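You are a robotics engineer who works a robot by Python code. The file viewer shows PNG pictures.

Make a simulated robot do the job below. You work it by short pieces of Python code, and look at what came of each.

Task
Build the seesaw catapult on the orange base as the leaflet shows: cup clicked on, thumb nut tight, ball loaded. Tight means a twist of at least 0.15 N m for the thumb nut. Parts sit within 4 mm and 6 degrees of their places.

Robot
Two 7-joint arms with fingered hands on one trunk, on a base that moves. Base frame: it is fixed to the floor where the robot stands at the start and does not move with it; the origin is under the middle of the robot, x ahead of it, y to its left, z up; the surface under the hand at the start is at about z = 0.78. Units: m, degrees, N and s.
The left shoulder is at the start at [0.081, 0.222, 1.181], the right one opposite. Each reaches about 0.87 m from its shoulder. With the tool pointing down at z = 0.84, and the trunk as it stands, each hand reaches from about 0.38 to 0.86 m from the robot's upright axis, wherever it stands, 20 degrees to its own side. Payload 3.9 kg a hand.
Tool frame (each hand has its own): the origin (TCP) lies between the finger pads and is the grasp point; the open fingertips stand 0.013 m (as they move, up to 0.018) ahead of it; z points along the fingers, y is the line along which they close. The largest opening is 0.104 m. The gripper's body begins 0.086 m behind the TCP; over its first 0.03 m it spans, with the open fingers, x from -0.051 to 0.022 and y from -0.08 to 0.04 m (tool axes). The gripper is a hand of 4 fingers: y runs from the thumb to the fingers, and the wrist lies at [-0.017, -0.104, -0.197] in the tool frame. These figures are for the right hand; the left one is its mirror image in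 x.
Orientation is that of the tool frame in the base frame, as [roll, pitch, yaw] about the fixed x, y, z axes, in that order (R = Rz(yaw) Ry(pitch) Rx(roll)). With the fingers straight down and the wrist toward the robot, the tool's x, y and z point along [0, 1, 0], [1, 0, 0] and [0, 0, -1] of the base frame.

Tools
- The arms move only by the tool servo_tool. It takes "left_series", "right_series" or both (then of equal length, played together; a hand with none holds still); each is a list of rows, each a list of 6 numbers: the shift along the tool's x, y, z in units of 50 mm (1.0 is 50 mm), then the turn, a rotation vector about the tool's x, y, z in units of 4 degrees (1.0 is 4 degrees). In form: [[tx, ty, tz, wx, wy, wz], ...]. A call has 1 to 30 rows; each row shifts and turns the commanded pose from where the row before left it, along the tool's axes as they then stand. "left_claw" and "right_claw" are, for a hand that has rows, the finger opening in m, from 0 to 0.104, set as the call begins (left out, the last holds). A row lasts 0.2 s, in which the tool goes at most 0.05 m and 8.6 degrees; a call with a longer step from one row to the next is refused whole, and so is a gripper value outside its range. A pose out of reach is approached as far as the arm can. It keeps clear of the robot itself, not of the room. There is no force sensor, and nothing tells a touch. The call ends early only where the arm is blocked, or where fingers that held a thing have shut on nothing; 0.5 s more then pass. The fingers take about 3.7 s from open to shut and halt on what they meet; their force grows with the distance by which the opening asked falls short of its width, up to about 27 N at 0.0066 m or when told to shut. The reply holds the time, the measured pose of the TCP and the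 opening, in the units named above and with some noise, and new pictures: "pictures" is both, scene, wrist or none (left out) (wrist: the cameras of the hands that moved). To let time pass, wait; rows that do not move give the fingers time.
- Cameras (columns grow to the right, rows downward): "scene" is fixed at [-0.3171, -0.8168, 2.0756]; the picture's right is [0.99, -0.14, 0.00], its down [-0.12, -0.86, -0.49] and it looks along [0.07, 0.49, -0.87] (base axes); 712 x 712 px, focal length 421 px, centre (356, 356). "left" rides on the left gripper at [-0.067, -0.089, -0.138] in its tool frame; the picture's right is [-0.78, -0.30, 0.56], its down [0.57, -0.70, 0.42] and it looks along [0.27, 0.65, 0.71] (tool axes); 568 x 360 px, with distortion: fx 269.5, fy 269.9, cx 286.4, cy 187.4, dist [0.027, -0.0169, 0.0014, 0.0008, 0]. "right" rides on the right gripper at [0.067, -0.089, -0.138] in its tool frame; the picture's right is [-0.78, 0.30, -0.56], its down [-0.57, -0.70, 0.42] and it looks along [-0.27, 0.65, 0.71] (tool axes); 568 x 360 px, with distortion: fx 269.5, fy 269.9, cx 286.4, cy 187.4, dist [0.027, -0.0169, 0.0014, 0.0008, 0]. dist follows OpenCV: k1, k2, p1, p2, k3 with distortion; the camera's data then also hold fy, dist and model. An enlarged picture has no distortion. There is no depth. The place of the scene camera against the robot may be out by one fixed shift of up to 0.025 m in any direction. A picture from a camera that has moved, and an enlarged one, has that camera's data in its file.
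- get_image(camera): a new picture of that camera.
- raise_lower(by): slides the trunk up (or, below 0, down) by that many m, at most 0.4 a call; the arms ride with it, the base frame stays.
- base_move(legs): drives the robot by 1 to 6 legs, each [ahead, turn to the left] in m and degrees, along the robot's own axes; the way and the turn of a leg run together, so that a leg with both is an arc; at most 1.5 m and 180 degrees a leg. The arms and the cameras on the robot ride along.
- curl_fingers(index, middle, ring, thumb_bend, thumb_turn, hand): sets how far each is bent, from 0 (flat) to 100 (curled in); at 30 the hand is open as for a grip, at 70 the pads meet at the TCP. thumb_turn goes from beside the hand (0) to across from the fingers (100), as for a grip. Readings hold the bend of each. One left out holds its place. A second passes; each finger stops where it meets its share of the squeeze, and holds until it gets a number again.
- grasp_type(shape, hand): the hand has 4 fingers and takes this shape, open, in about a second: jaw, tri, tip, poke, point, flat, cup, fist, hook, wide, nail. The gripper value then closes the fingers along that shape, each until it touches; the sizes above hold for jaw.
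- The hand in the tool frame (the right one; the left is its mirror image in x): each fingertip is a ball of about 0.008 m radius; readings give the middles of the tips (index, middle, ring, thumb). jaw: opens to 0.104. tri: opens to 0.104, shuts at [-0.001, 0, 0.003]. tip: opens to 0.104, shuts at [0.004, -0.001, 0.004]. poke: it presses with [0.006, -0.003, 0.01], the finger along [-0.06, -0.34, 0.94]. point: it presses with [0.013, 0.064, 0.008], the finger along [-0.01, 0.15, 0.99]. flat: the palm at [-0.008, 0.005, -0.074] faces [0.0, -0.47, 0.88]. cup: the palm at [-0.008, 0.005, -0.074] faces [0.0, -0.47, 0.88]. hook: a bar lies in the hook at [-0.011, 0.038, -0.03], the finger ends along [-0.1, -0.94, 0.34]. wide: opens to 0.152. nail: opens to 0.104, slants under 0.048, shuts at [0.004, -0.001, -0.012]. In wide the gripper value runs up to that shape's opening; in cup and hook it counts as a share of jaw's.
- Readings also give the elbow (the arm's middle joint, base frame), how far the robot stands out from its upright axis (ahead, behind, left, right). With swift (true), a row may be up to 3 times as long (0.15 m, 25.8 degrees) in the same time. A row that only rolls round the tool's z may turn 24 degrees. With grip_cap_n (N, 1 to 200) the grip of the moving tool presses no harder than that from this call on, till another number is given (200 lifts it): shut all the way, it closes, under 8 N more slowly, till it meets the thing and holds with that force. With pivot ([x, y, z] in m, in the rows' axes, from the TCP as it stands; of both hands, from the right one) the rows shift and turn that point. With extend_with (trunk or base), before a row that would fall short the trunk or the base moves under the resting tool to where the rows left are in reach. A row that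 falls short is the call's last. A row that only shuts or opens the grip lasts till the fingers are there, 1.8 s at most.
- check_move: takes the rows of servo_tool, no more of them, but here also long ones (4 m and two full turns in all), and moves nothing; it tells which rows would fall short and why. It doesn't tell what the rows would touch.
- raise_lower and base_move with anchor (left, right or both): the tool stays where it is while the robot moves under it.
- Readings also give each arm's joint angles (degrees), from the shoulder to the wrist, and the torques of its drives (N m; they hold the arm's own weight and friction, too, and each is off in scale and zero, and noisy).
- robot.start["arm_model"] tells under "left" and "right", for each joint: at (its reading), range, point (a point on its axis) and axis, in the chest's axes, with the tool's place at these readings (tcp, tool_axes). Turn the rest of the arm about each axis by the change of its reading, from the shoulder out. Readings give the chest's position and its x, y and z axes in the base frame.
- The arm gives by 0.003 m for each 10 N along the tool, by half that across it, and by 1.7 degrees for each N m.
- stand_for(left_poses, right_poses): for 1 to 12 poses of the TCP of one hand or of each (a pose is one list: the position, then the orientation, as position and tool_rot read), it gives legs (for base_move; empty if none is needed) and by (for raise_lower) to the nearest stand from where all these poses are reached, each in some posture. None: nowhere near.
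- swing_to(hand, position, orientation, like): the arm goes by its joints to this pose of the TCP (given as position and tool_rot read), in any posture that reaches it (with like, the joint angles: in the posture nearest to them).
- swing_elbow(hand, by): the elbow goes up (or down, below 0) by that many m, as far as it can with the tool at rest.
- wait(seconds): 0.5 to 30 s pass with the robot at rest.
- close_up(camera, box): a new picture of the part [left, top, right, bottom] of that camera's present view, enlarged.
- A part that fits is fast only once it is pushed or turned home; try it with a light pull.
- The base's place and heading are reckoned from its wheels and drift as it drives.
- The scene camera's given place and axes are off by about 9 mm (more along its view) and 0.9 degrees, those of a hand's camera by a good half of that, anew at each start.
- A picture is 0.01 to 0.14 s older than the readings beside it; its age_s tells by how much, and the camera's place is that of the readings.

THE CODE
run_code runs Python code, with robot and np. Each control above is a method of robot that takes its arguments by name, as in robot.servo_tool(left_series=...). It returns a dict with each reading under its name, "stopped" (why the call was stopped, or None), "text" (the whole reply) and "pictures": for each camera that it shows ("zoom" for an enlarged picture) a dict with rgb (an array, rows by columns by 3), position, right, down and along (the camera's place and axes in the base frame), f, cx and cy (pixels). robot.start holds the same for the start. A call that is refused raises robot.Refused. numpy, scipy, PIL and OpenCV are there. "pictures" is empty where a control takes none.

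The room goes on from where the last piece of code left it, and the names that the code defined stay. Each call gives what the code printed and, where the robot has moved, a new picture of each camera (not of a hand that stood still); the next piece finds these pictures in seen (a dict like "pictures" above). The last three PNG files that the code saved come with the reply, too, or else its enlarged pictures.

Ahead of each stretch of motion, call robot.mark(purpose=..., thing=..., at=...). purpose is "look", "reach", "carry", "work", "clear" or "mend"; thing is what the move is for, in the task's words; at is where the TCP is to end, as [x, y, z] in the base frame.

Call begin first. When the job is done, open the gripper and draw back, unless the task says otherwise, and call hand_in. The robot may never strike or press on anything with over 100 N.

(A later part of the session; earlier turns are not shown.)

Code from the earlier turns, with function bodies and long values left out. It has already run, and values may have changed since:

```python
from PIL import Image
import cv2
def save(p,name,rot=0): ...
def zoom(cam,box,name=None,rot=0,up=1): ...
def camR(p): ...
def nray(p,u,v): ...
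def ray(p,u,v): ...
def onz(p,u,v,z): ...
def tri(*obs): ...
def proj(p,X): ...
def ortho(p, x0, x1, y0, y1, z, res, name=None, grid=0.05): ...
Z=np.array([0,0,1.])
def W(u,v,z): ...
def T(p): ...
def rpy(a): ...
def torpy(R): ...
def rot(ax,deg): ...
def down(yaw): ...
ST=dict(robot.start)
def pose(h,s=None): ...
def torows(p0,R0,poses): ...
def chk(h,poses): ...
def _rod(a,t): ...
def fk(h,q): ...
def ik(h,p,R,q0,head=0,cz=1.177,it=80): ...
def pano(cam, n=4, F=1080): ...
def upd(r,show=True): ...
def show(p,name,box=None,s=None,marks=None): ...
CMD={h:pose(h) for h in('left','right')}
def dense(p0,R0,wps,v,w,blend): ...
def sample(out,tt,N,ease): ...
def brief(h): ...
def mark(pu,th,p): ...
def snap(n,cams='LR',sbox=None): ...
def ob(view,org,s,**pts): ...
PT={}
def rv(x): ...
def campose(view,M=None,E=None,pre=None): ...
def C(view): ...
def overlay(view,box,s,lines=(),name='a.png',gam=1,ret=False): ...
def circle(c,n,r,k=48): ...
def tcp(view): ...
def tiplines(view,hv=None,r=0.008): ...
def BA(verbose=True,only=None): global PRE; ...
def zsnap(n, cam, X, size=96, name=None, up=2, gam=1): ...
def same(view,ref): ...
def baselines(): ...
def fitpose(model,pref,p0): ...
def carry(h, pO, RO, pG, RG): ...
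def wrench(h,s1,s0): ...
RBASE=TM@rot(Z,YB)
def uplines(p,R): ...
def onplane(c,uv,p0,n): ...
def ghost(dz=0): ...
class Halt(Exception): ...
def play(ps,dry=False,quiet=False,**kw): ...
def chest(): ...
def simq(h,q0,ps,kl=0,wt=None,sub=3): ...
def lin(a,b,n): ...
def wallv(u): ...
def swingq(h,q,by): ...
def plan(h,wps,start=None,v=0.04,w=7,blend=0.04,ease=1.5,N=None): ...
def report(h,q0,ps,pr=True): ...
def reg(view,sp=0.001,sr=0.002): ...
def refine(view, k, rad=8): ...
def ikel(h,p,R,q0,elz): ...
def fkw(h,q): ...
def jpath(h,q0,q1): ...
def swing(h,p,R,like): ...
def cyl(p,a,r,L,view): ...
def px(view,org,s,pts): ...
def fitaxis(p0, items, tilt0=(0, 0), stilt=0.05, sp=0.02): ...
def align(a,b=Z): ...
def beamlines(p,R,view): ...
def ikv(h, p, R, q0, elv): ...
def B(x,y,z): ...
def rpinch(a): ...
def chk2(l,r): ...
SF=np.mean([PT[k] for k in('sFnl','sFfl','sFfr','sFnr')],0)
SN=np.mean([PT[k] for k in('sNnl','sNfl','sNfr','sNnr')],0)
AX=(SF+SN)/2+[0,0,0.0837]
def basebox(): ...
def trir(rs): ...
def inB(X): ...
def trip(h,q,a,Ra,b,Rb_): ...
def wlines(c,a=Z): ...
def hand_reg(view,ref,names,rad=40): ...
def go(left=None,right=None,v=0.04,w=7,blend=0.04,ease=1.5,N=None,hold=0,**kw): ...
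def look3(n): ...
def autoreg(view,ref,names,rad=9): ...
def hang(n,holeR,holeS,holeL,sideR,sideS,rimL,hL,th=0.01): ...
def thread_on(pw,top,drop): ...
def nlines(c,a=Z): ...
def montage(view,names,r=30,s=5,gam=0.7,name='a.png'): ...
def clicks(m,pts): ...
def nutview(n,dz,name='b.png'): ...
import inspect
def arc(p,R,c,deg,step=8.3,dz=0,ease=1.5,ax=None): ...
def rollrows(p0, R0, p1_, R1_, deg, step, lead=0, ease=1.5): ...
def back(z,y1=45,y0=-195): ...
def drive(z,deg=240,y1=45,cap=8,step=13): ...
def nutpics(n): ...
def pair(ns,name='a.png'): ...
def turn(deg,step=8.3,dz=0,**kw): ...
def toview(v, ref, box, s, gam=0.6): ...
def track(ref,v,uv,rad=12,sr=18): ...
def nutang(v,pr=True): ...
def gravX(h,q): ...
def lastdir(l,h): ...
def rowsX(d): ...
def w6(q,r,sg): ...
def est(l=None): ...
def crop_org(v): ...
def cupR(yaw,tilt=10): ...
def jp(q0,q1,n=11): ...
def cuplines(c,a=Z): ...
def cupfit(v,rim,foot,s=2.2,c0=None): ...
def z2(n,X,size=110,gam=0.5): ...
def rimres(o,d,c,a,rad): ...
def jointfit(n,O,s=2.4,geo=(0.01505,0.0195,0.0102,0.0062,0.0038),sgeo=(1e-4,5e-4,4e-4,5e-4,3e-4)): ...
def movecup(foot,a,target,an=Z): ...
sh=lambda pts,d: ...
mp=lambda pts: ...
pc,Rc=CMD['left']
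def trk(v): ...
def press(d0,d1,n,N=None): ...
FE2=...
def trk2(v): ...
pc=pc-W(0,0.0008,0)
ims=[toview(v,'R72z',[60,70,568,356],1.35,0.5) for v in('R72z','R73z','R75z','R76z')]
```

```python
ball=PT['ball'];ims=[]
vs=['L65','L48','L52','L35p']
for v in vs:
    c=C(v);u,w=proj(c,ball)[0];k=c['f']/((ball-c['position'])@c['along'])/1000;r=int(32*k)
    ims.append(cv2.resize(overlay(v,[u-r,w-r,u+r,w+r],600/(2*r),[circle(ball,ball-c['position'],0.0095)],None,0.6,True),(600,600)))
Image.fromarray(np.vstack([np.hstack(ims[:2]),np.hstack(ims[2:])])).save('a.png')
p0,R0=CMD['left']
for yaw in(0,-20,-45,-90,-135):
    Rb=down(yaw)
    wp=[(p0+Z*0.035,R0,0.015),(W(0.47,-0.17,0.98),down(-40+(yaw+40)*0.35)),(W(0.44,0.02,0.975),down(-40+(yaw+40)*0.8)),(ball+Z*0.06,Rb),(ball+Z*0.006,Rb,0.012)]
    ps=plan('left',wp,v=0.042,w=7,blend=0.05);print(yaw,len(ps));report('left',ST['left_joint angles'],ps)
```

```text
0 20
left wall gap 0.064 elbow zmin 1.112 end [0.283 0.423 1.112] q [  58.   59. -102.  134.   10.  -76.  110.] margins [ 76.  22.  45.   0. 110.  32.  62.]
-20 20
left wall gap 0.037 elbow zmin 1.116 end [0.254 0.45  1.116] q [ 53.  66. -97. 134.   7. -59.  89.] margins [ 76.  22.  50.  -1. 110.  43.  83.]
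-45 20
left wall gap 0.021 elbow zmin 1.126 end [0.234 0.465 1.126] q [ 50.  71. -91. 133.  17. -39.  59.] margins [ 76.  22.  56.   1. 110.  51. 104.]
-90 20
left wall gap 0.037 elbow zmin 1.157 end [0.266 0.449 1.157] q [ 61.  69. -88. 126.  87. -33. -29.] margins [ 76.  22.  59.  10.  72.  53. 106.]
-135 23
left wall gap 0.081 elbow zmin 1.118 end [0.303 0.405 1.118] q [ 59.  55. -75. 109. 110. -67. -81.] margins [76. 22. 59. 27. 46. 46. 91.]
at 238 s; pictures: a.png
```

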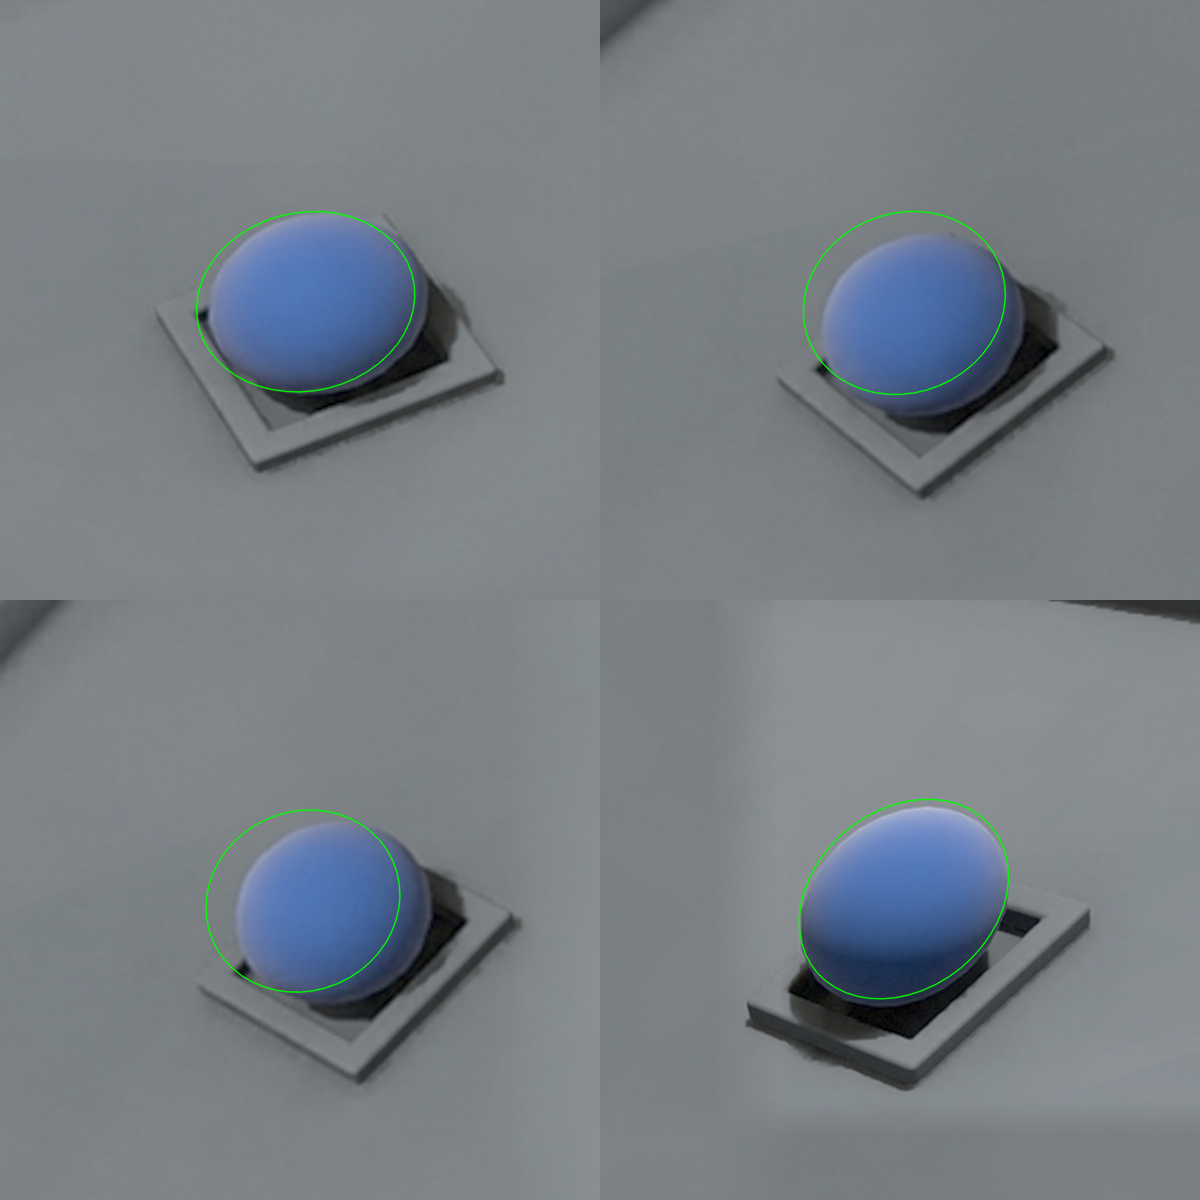

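```python
cp,cR=chest()
def worstgap(q):
    g=[]
    for by in(-0.08,-0.04,0,0.04,0.08):
        e=T(cp+cR@fk('left',swingq('left',q,by))[2][3]);g.append(wallv(e[0])-e[1])
    return np.round(g,3)
for yaw in(20,30):
    Rb=down(yaw)
    wp=[(p0+Z*0.035,R0,0.015),(W(0.51,-0.16,0.985),down(-20)),(W(0.50,0.02,0.98),down(yaw-10)),(ball+W(0.005,0,0.05),Rb),(ball+Z*0.006,Rb,0.012)]
    ps=plan('left',wp,v=0.042,w=7,blend=0.05);print(yaw,len(ps));report('left',ST['left_joint angles'],ps)
    o=simq('left',ST['left_joint angles'],ps)
    for (p,R),x in list(zip(ps,o))[6::2]: print(T(p).round(3),x[0].round(0),worstgap(x[0]))
    play({'left':ps},dry=True)
```

```text
20 20
left wall gap 0.099 elbow zmin 1.107 end [0.31  0.391 1.107] q [  62.   52. -102.  132.   20.  -91.  128.] margins [ 76.  22.  45.   7. 110.  21.  44.]
[ 0.509 -0.154  0.983] [ 88.  28. -82. 108.  51. -76.  86.] [0.262 0.256 0.255 0.259 0.269]
[ 0.505 -0.073  0.983] [ 84.  39. -81. 120.  49. -84.  97.] [0.202 0.196 0.195 0.199 0.208]
[0.498 0.003 0.975] [ 80.  50. -81. 129.  48. -90. 106.] [0.148 0.143 0.143 0.147 0.157]
[0.468 0.044 0.924] [ 74.  54. -87. 135.  40. -93. 115.] [0.115 0.112 0.115 0.123 0.136]
[0.431 0.073 0.858] [ 67.  55. -96. 137.  28. -94. 124.] [0.093 0.094 0.101 0.113 0.131]
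[0.42  0.079 0.826] [  64.   53. -100.  135.   23.  -93.  127.] [0.089 0.092 0.1   0.116 0.137]
[0.417 0.079 0.803] [  62.   52. -102.  133.   20.  -91.  128.] [0.091 0.094 0.104 0.121 0.145]
20 rows ['every row is in reach']
30 21
left wall gap 0.116 elbow zmin 1.105 end [0.321 0.374 1.105] q [  63.   48. -102.  131.   26.  -97.  137.] margins [ 76.  22.  45.   9. 110.  15.  35.]
[ 0.509 -0.154  0.983] [ 88.  28. -82. 108.  51. -77.  87.] [0.263 0.257 0.256 0.26  0.269]
[ 0.506 -0.089  0.983] [ 85.  36. -81. 117.  50. -86.  98.] [0.22  0.214 0.213 0.217 0.226]
[ 0.503 -0.027  0.981] [ 83.  43. -81. 124.  51. -93. 109.] [0.183 0.177 0.176 0.18  0.189]
[0.488 0.025 0.959] [ 79.  49. -82. 130.  49. -99. 119.] [0.149 0.144 0.144 0.15  0.16 ]
[0.451 0.057 0.895] [  72.   51.  -90.  135.   40. -100.  128.] [0.122 0.121 0.125 0.135 0.149]
[0.423 0.078 0.84 ] [ 66.  51. -97. 135.  31. -99. 135.] [0.107 0.108 0.116 0.13  0.15 ]
[0.419 0.079 0.814] [  64.   49. -100.  132.   28.  -98.  137.] [0.107 0.11  0.119 0.135 0.157]
[0.417 0.079 0.8  ] [  63.   48. -102.  131.   26.  -97.  137.] [0.108 0.111 0.122 0.139 0.163]
21 rows ['every row is in reach']
at 238 s; pictures: scene
```

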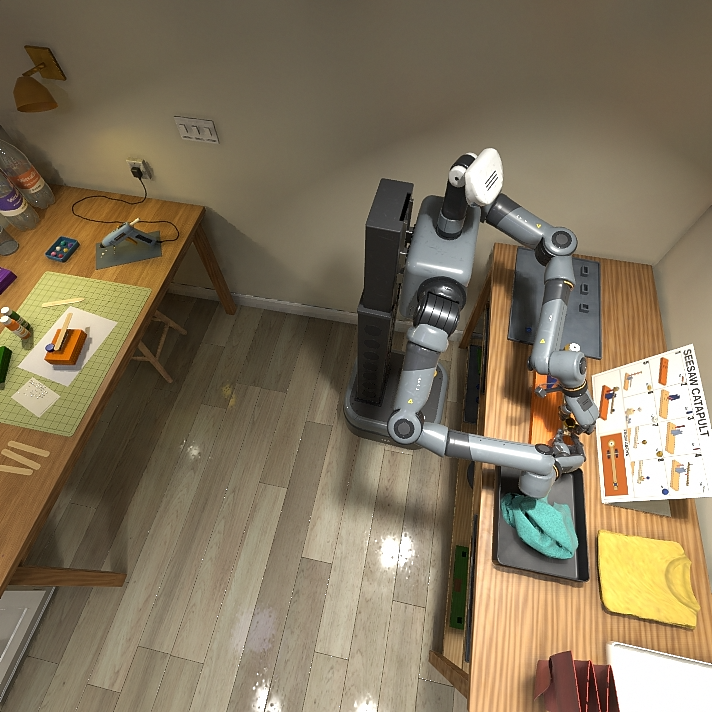

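```python
Rb=down(25);bT=np.array([0.0008,-0.001,0.0058])   # ball's middle in the tool frame
pb=ball-Rb@bT;print(T(pb))
p0=pc-Z*0.0065
mark('clear','cup',p0+Z*0.04)
play({'left':[(p0,Rc)]},quiet=True)
wp=[(p0+Z*0.035,Rc,0.014),(W(0.51,-0.16,0.985),down(-20)),(W(0.50,0.025,0.98),down(15)),(pb+W(0.004,0,0.045),Rb),(pb+Z*0.003,Rb,0.012)]
ps=[CMD['left']]+plan('left',wp,v=0.042,w=7,blend=0.05);g,_=report('left',ST['left_joint angles'],ps);assert g>0.09
print([T(p).round(3) for p,R in ps[:7]])
mark('reach','ball',pb)
play({'left':ps},left_claw=0.034);brief('right')
zsnap('L77','left',ball,110)
overlay('L77',[0,0,568,356],2.4,[circle(ball,ball-C('L77')['position'],0.0095)],'a.png',0.6)
snap('77p','LR')
```

```text
[0.4183 0.0788 0.7995]
left wall gap 0.108 elbow zmin 1.106 end [0.316 0.383 1.106] q [  63.   50. -102.  132.   23.  -94.  132.] margins [ 76.  22.  45.   8. 110.  18.  40.]
[array([ 0.504, -0.308,  0.917]), array([ 0.504, -0.308,  0.922]), array([ 0.504, -0.308,  0.935]), array([ 0.504, -0.304,  0.949]), array([ 0.505, -0.277,  0.959]), array([ 0.507, -0.236,  0.968]), array([ 0.509, -0.195,  0.977])]
["left joints allow a turn about the tool's z of: [320.0, -50.0]"]
left t 243.5 T [0.4184 0.0793 0.802 ] meas-cmd mm [ 0.1  0.5 -0.5] deg [ 0.13 -0.05 -0.2 ] open 0.0339 q [62.6, 50.0, -102.0, 131.5, 22.7, -94.1, 132.4] elbow [0.314 0.381 1.11 ] cz 1.1778
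   tips [[-0.0093, 0.0253, 0.0044], [0.0108, 0.0244, 0.0034], [0.0301, -0.0077, -0.0543], [0.0007, -0.0262, 0.0027]] tq [10.7, 3.28, 6.88, 4.48, -1.25, -0.33, 0.12]
right t 243.5 T [ 0.5084 -0.3335  0.8913] meas-cmd mm [ 0.2  0.1 -1.3] deg [ 0.23 -0.01 -0.21] open 0.0107 q [-10.2, 52.0, 10.4, 102.9, 106.6, -56.3, 25.0] elbow [ 0.052 -0.455  1.002] cz 1.1778
   tips [[0.0076, 0.0112, 0.0046], [-0.0108, -0.0016, -0.0566], [-0.0305, -0.0046, -0.0649], [-0.0009, -0.0181, 0.0025]] tq [6.58, 11.24, 6.57, 4.78, 0.35, 0.31, 0.0]
at 244 s; pictures: scene, left, a.png, L.png, R.png
```

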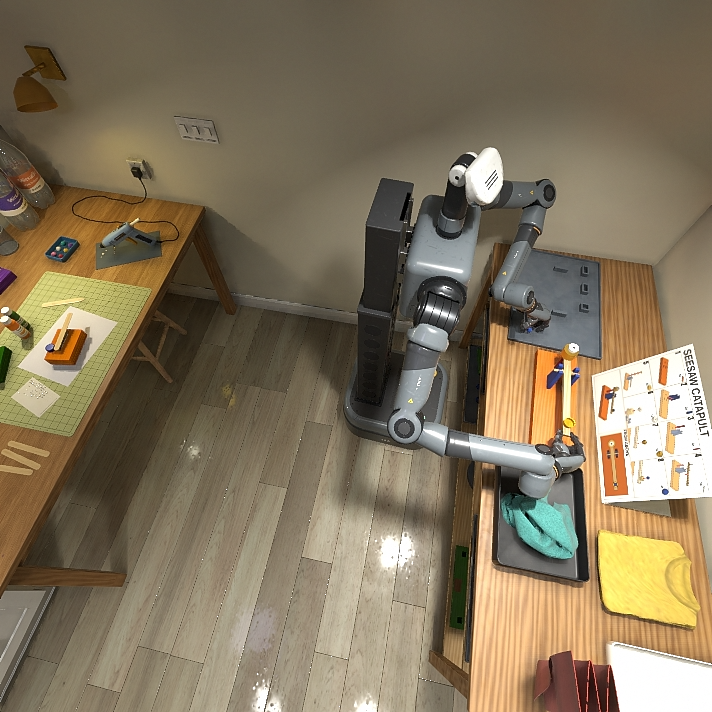

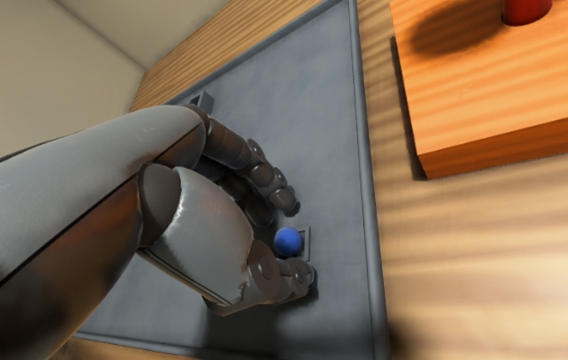

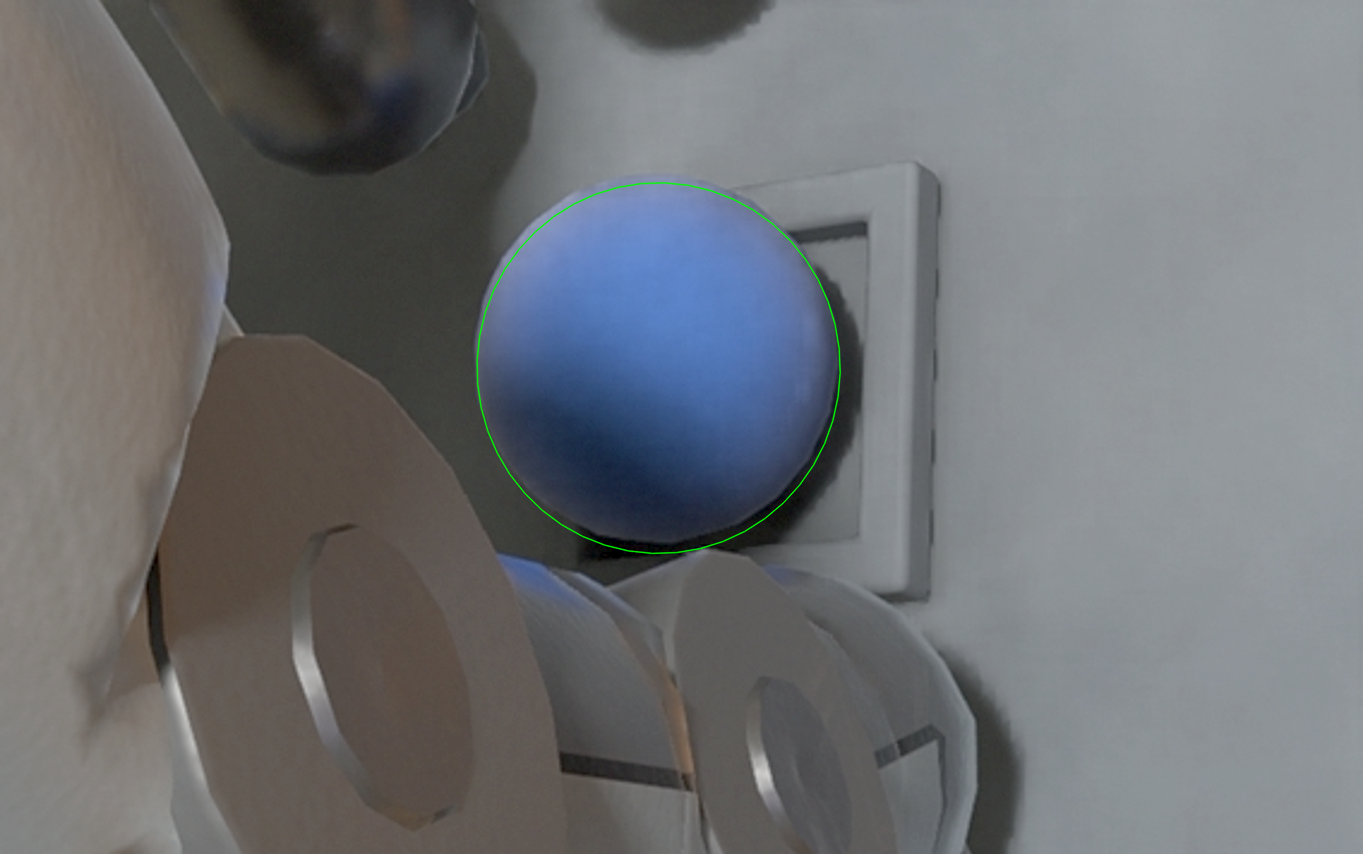

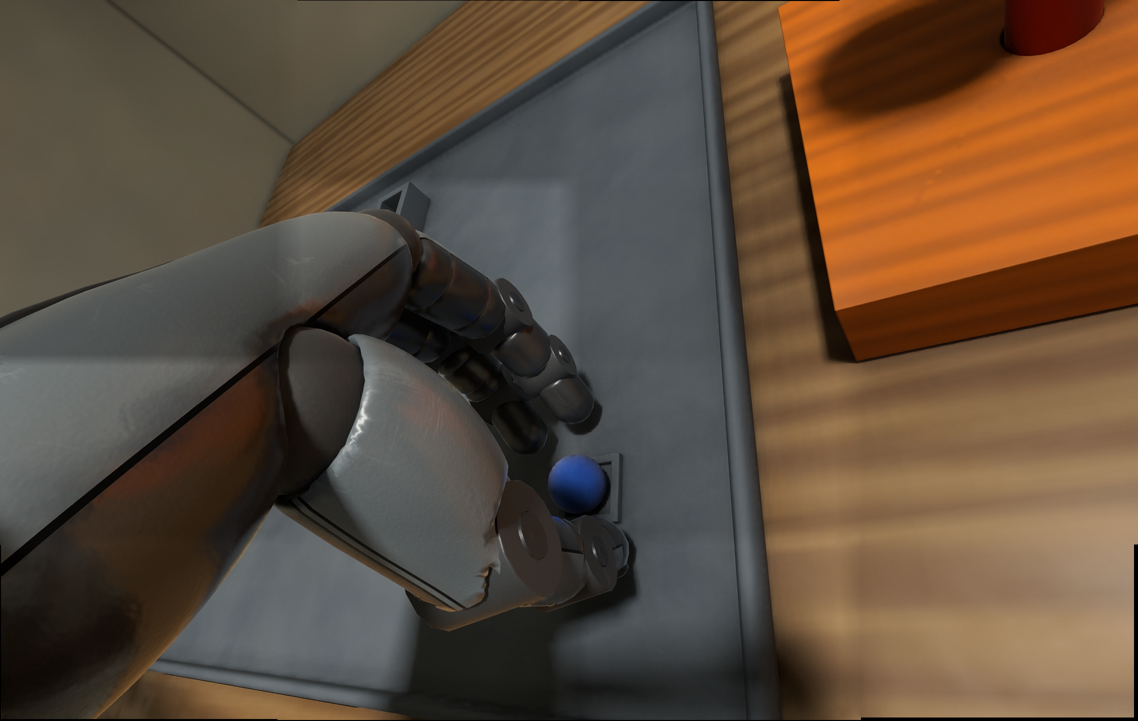

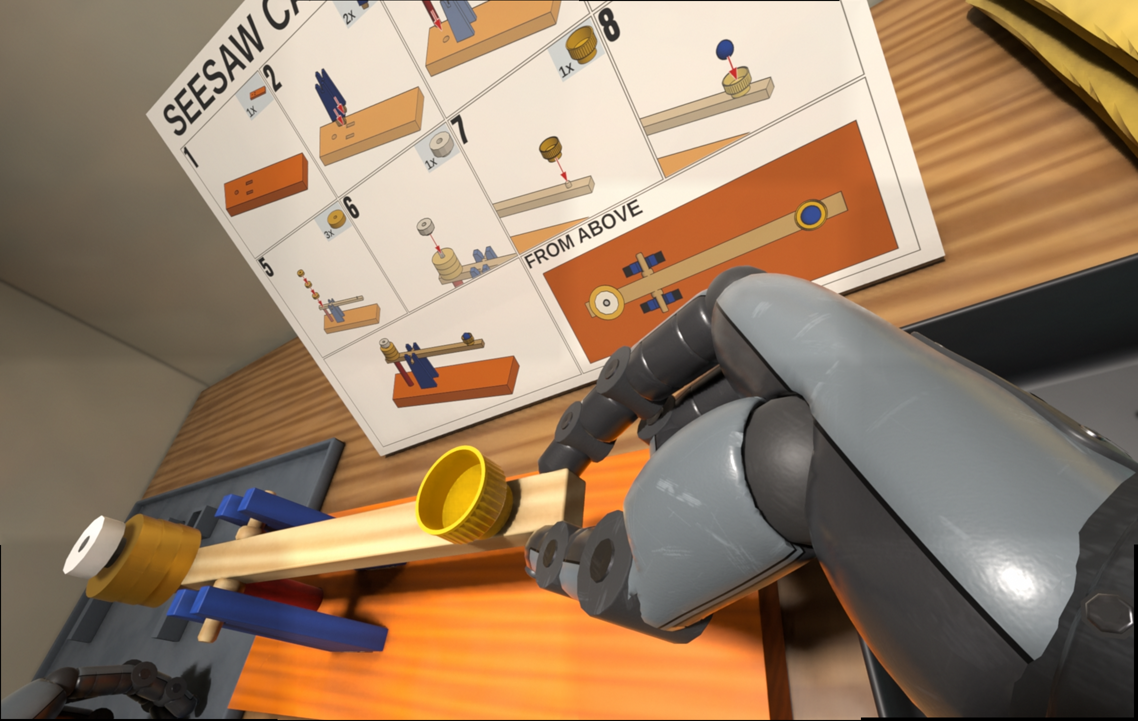

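```python
mark('reach','ball',pb)
play({'left':[(pb+W(0.0003,0,0),Rb)]},quiet=True)
play({'left':[CMD['left']]},left_claw=0,grip_cap_n=6)
zsnap('L78','left',ball,110)
overlay('L78',[0,0,568,356],2.4,[circle(ball,ball-C('L78')['position'],0.0095)]+tiplines('L78'),'a.png',0.6)
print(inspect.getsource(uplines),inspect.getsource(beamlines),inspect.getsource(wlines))
m=montage('R77p',['lfi','lfo','Nnrs','Nfrs','bnl'],r=27,name='b.png')
```

```text
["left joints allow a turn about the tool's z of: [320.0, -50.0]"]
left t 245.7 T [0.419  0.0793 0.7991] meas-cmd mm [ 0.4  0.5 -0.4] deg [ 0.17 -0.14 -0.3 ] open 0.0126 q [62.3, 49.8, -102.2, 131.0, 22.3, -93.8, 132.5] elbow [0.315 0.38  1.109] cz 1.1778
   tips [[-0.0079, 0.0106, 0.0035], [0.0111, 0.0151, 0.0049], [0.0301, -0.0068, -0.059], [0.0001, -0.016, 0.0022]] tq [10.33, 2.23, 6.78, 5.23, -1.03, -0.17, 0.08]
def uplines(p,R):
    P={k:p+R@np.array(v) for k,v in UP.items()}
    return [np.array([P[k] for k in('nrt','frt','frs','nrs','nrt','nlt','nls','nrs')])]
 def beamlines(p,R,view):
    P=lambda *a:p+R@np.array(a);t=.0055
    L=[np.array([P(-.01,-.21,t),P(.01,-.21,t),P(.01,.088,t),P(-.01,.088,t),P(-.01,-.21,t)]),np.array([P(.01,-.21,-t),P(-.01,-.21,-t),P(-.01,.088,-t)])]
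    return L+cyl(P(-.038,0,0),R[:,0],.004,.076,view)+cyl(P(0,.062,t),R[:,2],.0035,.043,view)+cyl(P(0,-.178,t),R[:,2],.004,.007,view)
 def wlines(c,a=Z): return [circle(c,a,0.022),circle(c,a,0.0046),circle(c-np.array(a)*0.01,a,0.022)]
at 246 s; pictures: scene, left, a.png, b.png
```

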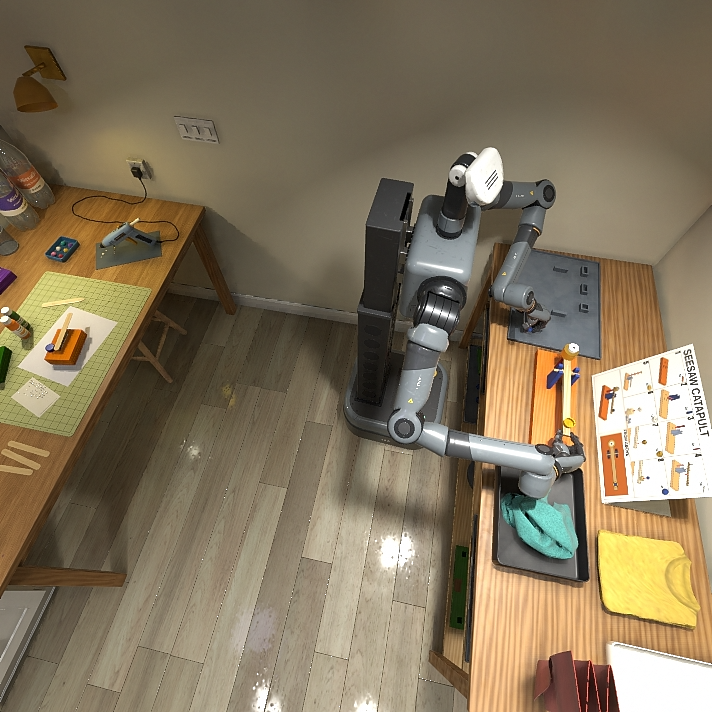

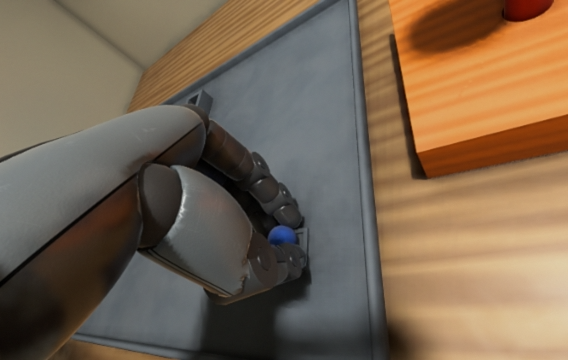

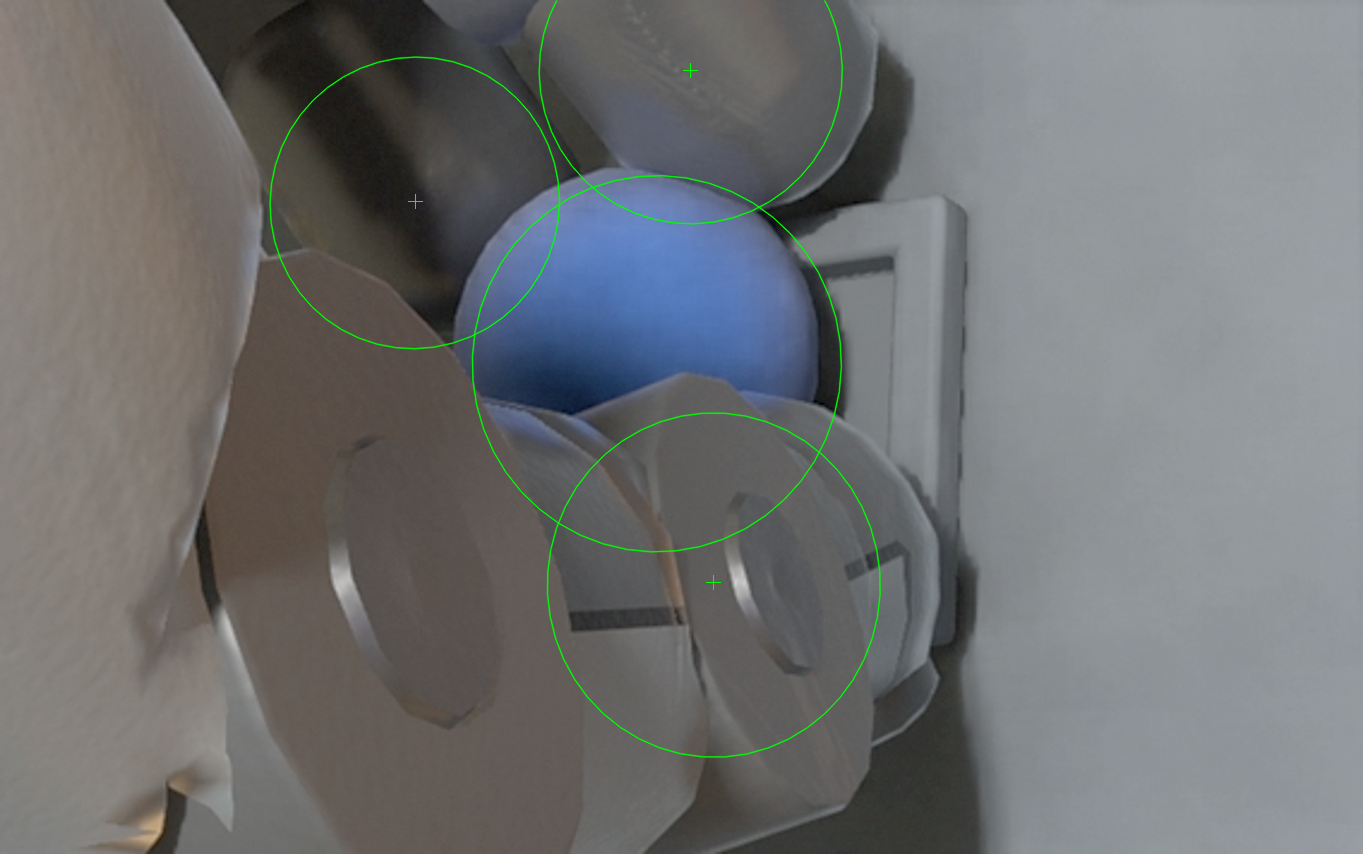

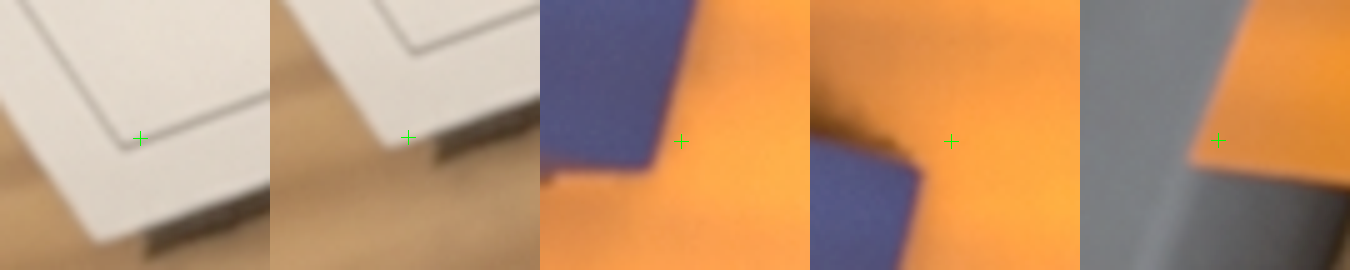

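```python
clicks(m,[(124,150),(385,149),(651,170),(923,173),(1188,162)])
nom=beamlines(AX,RBASE,'R77p')+uplines(SN,RBASE)+uplines(SF,RBASE)+nlines(B(0,0.062,0.0505))+[circle(B(0,-0.178,0.025),Z,0.015)]
overlay('R77p',[100,860,1220,1440],1.25,nom,'a.png',0.7)
overlay('R77p',[300,940,800,1330],2.7,nom,'b.png',0.6)
overlay('R77p',[810,870,1070,1110],4,[circle(B(0,-0.178,0.025),Z,0.015)],'c.png',0.8)
```

```text
reg R77p [ 1.9 -0.7 -0.7 -0.9  0.3  1.1] res [-0.7  0.2  0.8  0.2  0.2  0.  -0.  -0.8 -0.1  0.3]
at 246 s; pictures: a.png, b.png, c.png
```

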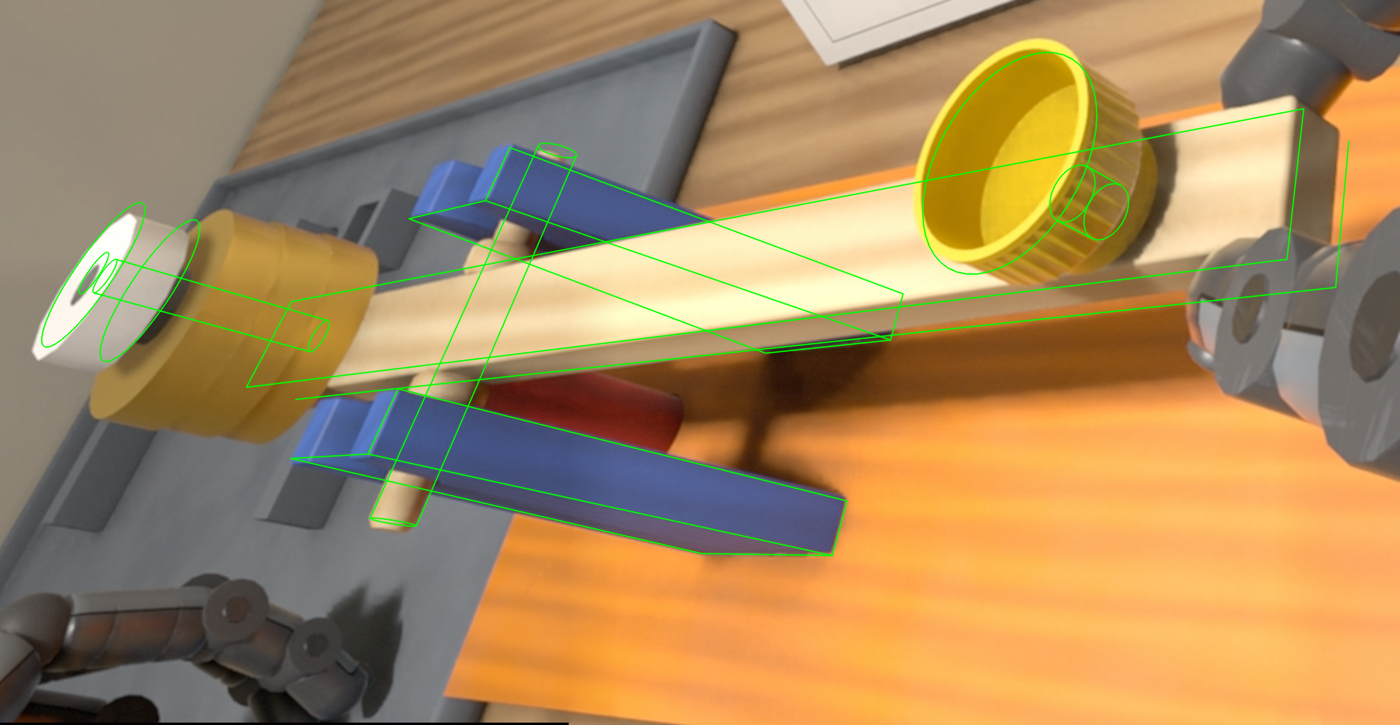

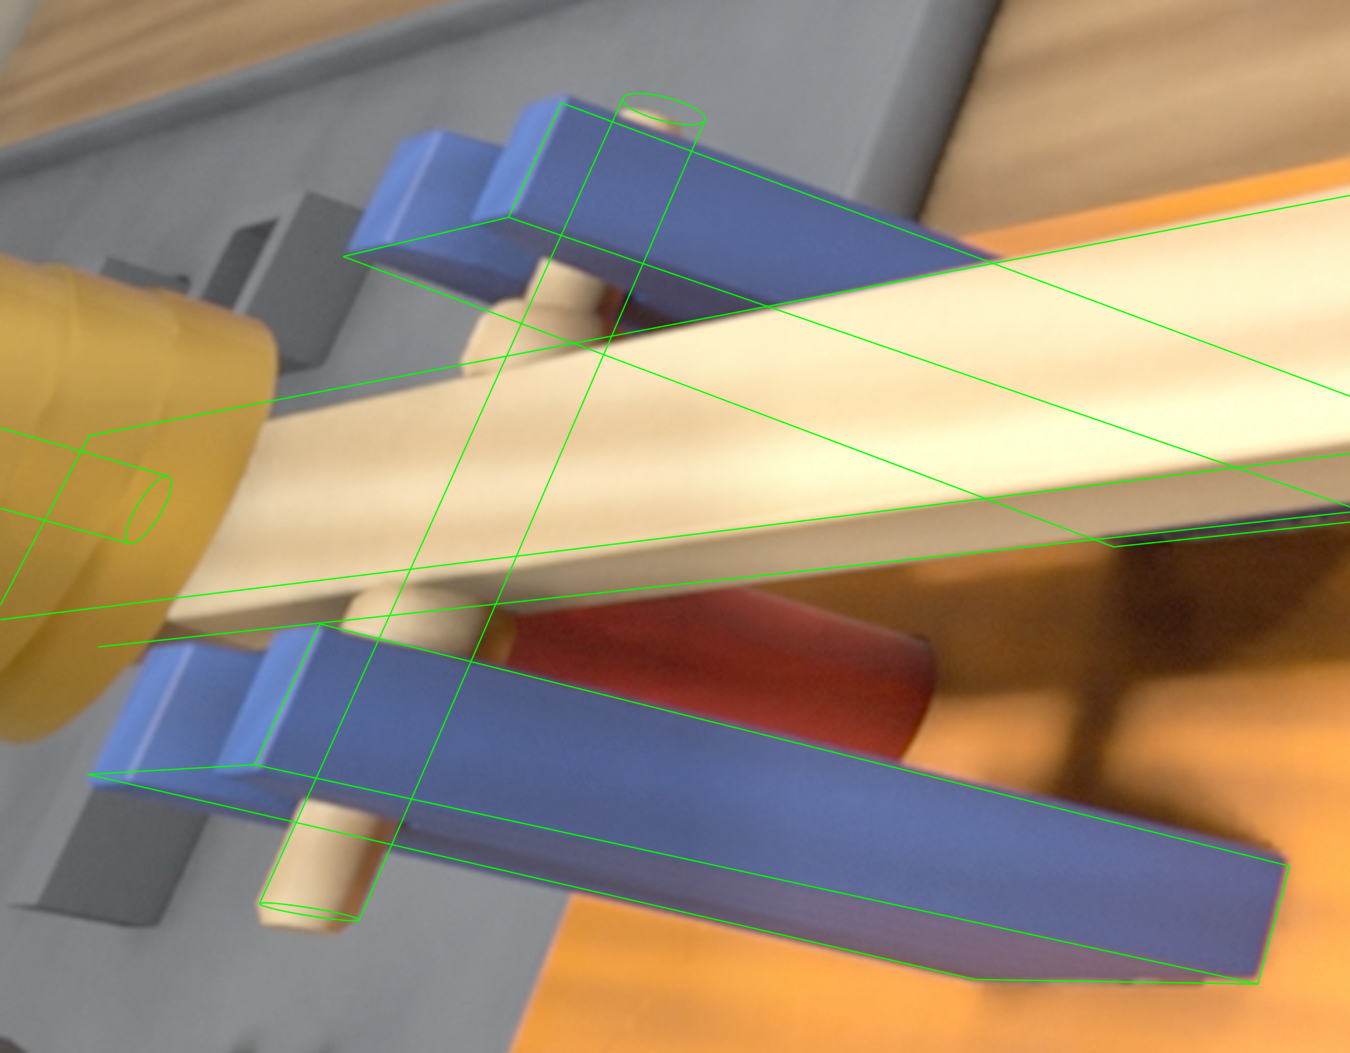

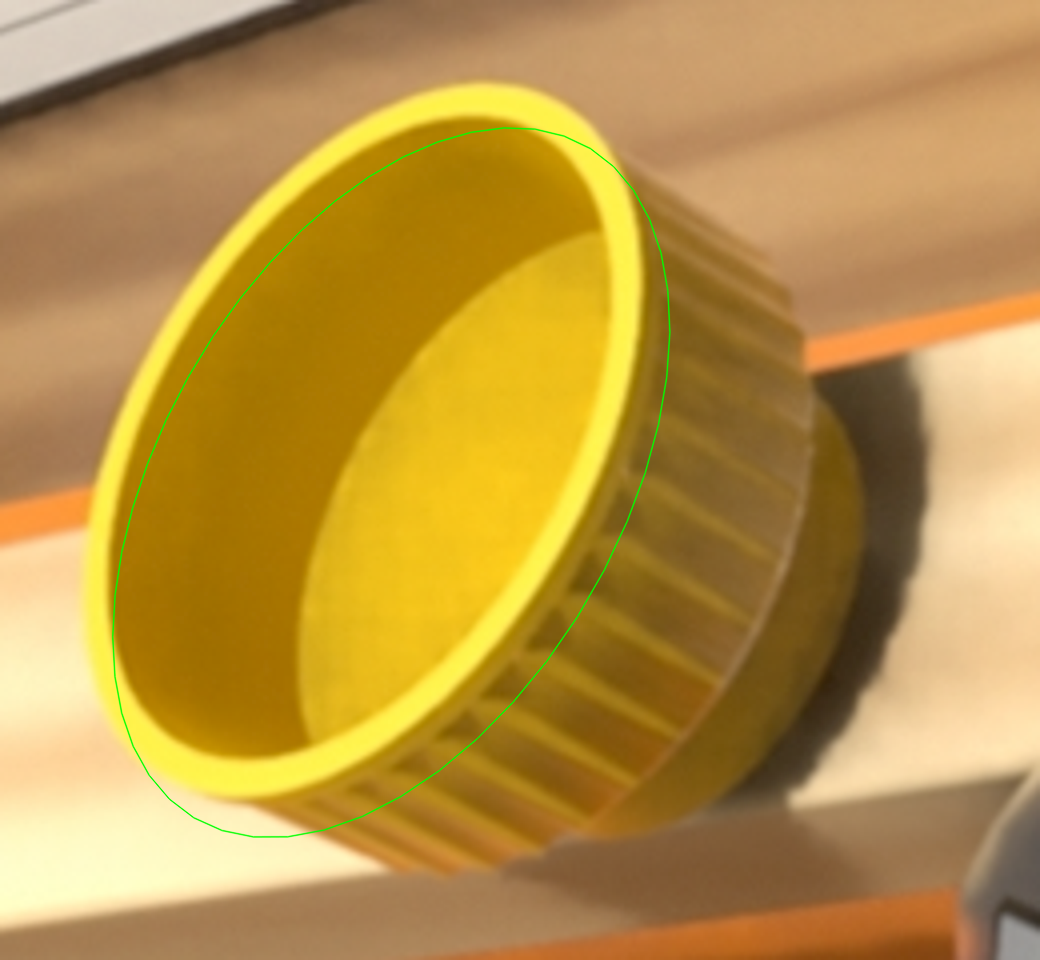

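```python
rr=px('R77p',(810,870),4,[(480,80),(330,138),(195,270),(100,460),(84,590),(130,745),(240,798),(420,725),(580,520),(643,280),(600,140)])
rim,_=fitaxis(B(0,-0.178,0.026),[('rim',rr,0,0.01503)],stilt=0.003,sp=0.001);print(inB(rim))
p,R=tcp('L78');o,d=px('L78',(0,0),2.4,[(636,353)])[0];X=o+d*(0.7939-o[2])/d[2];bT=R.T@(X-p);print(bT)
dR=W(-0.0015,0,0);rimN=rim+dR*178/201.5
Rd=down(-25);pd=rimN+Z*0.0115-Rd@bT;print(T(pd))
pb=CMD['left'][0]
wp=[(pb+W(0.003,0,0.045),Rb,0.018),(W(0.50,0.03,0.98),down(18)),(W(0.51,-0.16,0.985),down(-12)),(pd+Z*0.025,Rd),(pd,Rd,0.01)]
ps=plan('left',wp,v=0.042,w=7,blend=0.05);g,_=report('left',ST['left_joint angles'],ps);assert g>0.09
print(min(T(p)[2] for p,R in ps if -0.125<T(p)[1]<0))
pr,Rr=CMD['right'];N=len(ps);pR=[(pr+dR*min(1,(k+1)/8),Rr) for k in range(N)]
r=robot.check_move(left_series=torows(*CMD['left'],ps),right_series=torows(pr,Rr,pR));print(r['text'][:200]);assert 'every row is in reach' in r['text']
mark('carry','ball',pd-Z*0.004)
play({'left':ps,'right':pR})
s79=dict(ST)
z2('79z',rimN+Z*0.004)
```

```text
p [ 0.506  -0.3052  0.921 ] axis deg [-0.08 -0.05] res mm [ 0.11  0.07  0.17  0.15 -0.1  -0.12  0.09  0.19  0.07  0.03 -0.11] sd [0.48 0.4  0.46 3.04 2.89]
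[ 0.0008 -0.1784  0.0273]
[ 0.0014 -0.0009  0.0052]
[ 0.5049 -0.3069  0.9377]
left wall gap 0.108 elbow zmin 1.109 end [0.355 0.097 1.172] q [ 92.  -2. -85.  73.  52. -67.  80.] margins [ 77.  21.  45.   7. 110.  18.  40.]
0.9817657297914271
every row is in reach
left fingertips at the last pose, as now bent (base frame): [[0.346, -0.493, 0.934], [0.363, -0.483, 0.934], [0.363, -0.454, 0.997], [0.334, -0.468, 0.936]]
right fingertips at t
["left joints allow a turn about the tool's z of: [80.0, -20.0]", "right joints allow a turn about the tool's z of: [140.0, -100.0]"]
left t 250.0 T [ 0.5048 -0.3074  0.9376] meas-cmd mm [-0.  -0.5 -0.1] deg [0.  0.  0.1] open 0.011 q [92.5, -1.4, -85.1, 73.8, 53.0, -66.7, 79.8] elbow [0.354 0.096 1.169] cz 1.1726
   tips [[-0.0091, 0.0105, 0.0038], [0.0111, 0.0133, 0.0038], [0.0296, -0.0049, -0.0639], [0.0002, -0.0159, 0.0037]] tq [13.67, 5.44, 8.75, -0.15, -1.3, 0.22, 0.09]
right t 250.0 T [ 0.5066 -0.3338  0.8917] meas-cmd mm [-0.1 -0.3 -0.9] deg [ 0.33 -0.03 -0.22] open 0.0108 q [-10.7, 52.4, 11.0, 103.8, 106.8, -56.3, 25.7] elbow [ 0.049 -0.456  1.   ] cz 1.1726
   tips [[0.0076, 0.0112, 0.0046], [-0.0108, -0.0016, -0.0566], [-0.0305, -0.0046, -0.0649], [-0.0009, -0.0181, 0.0025]] tq [6.78, 11.07, 6.4, 4.93, 0.3, 0.35, 0.02]
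at 250 s; pictures: scene, left, a.png, b.png
```

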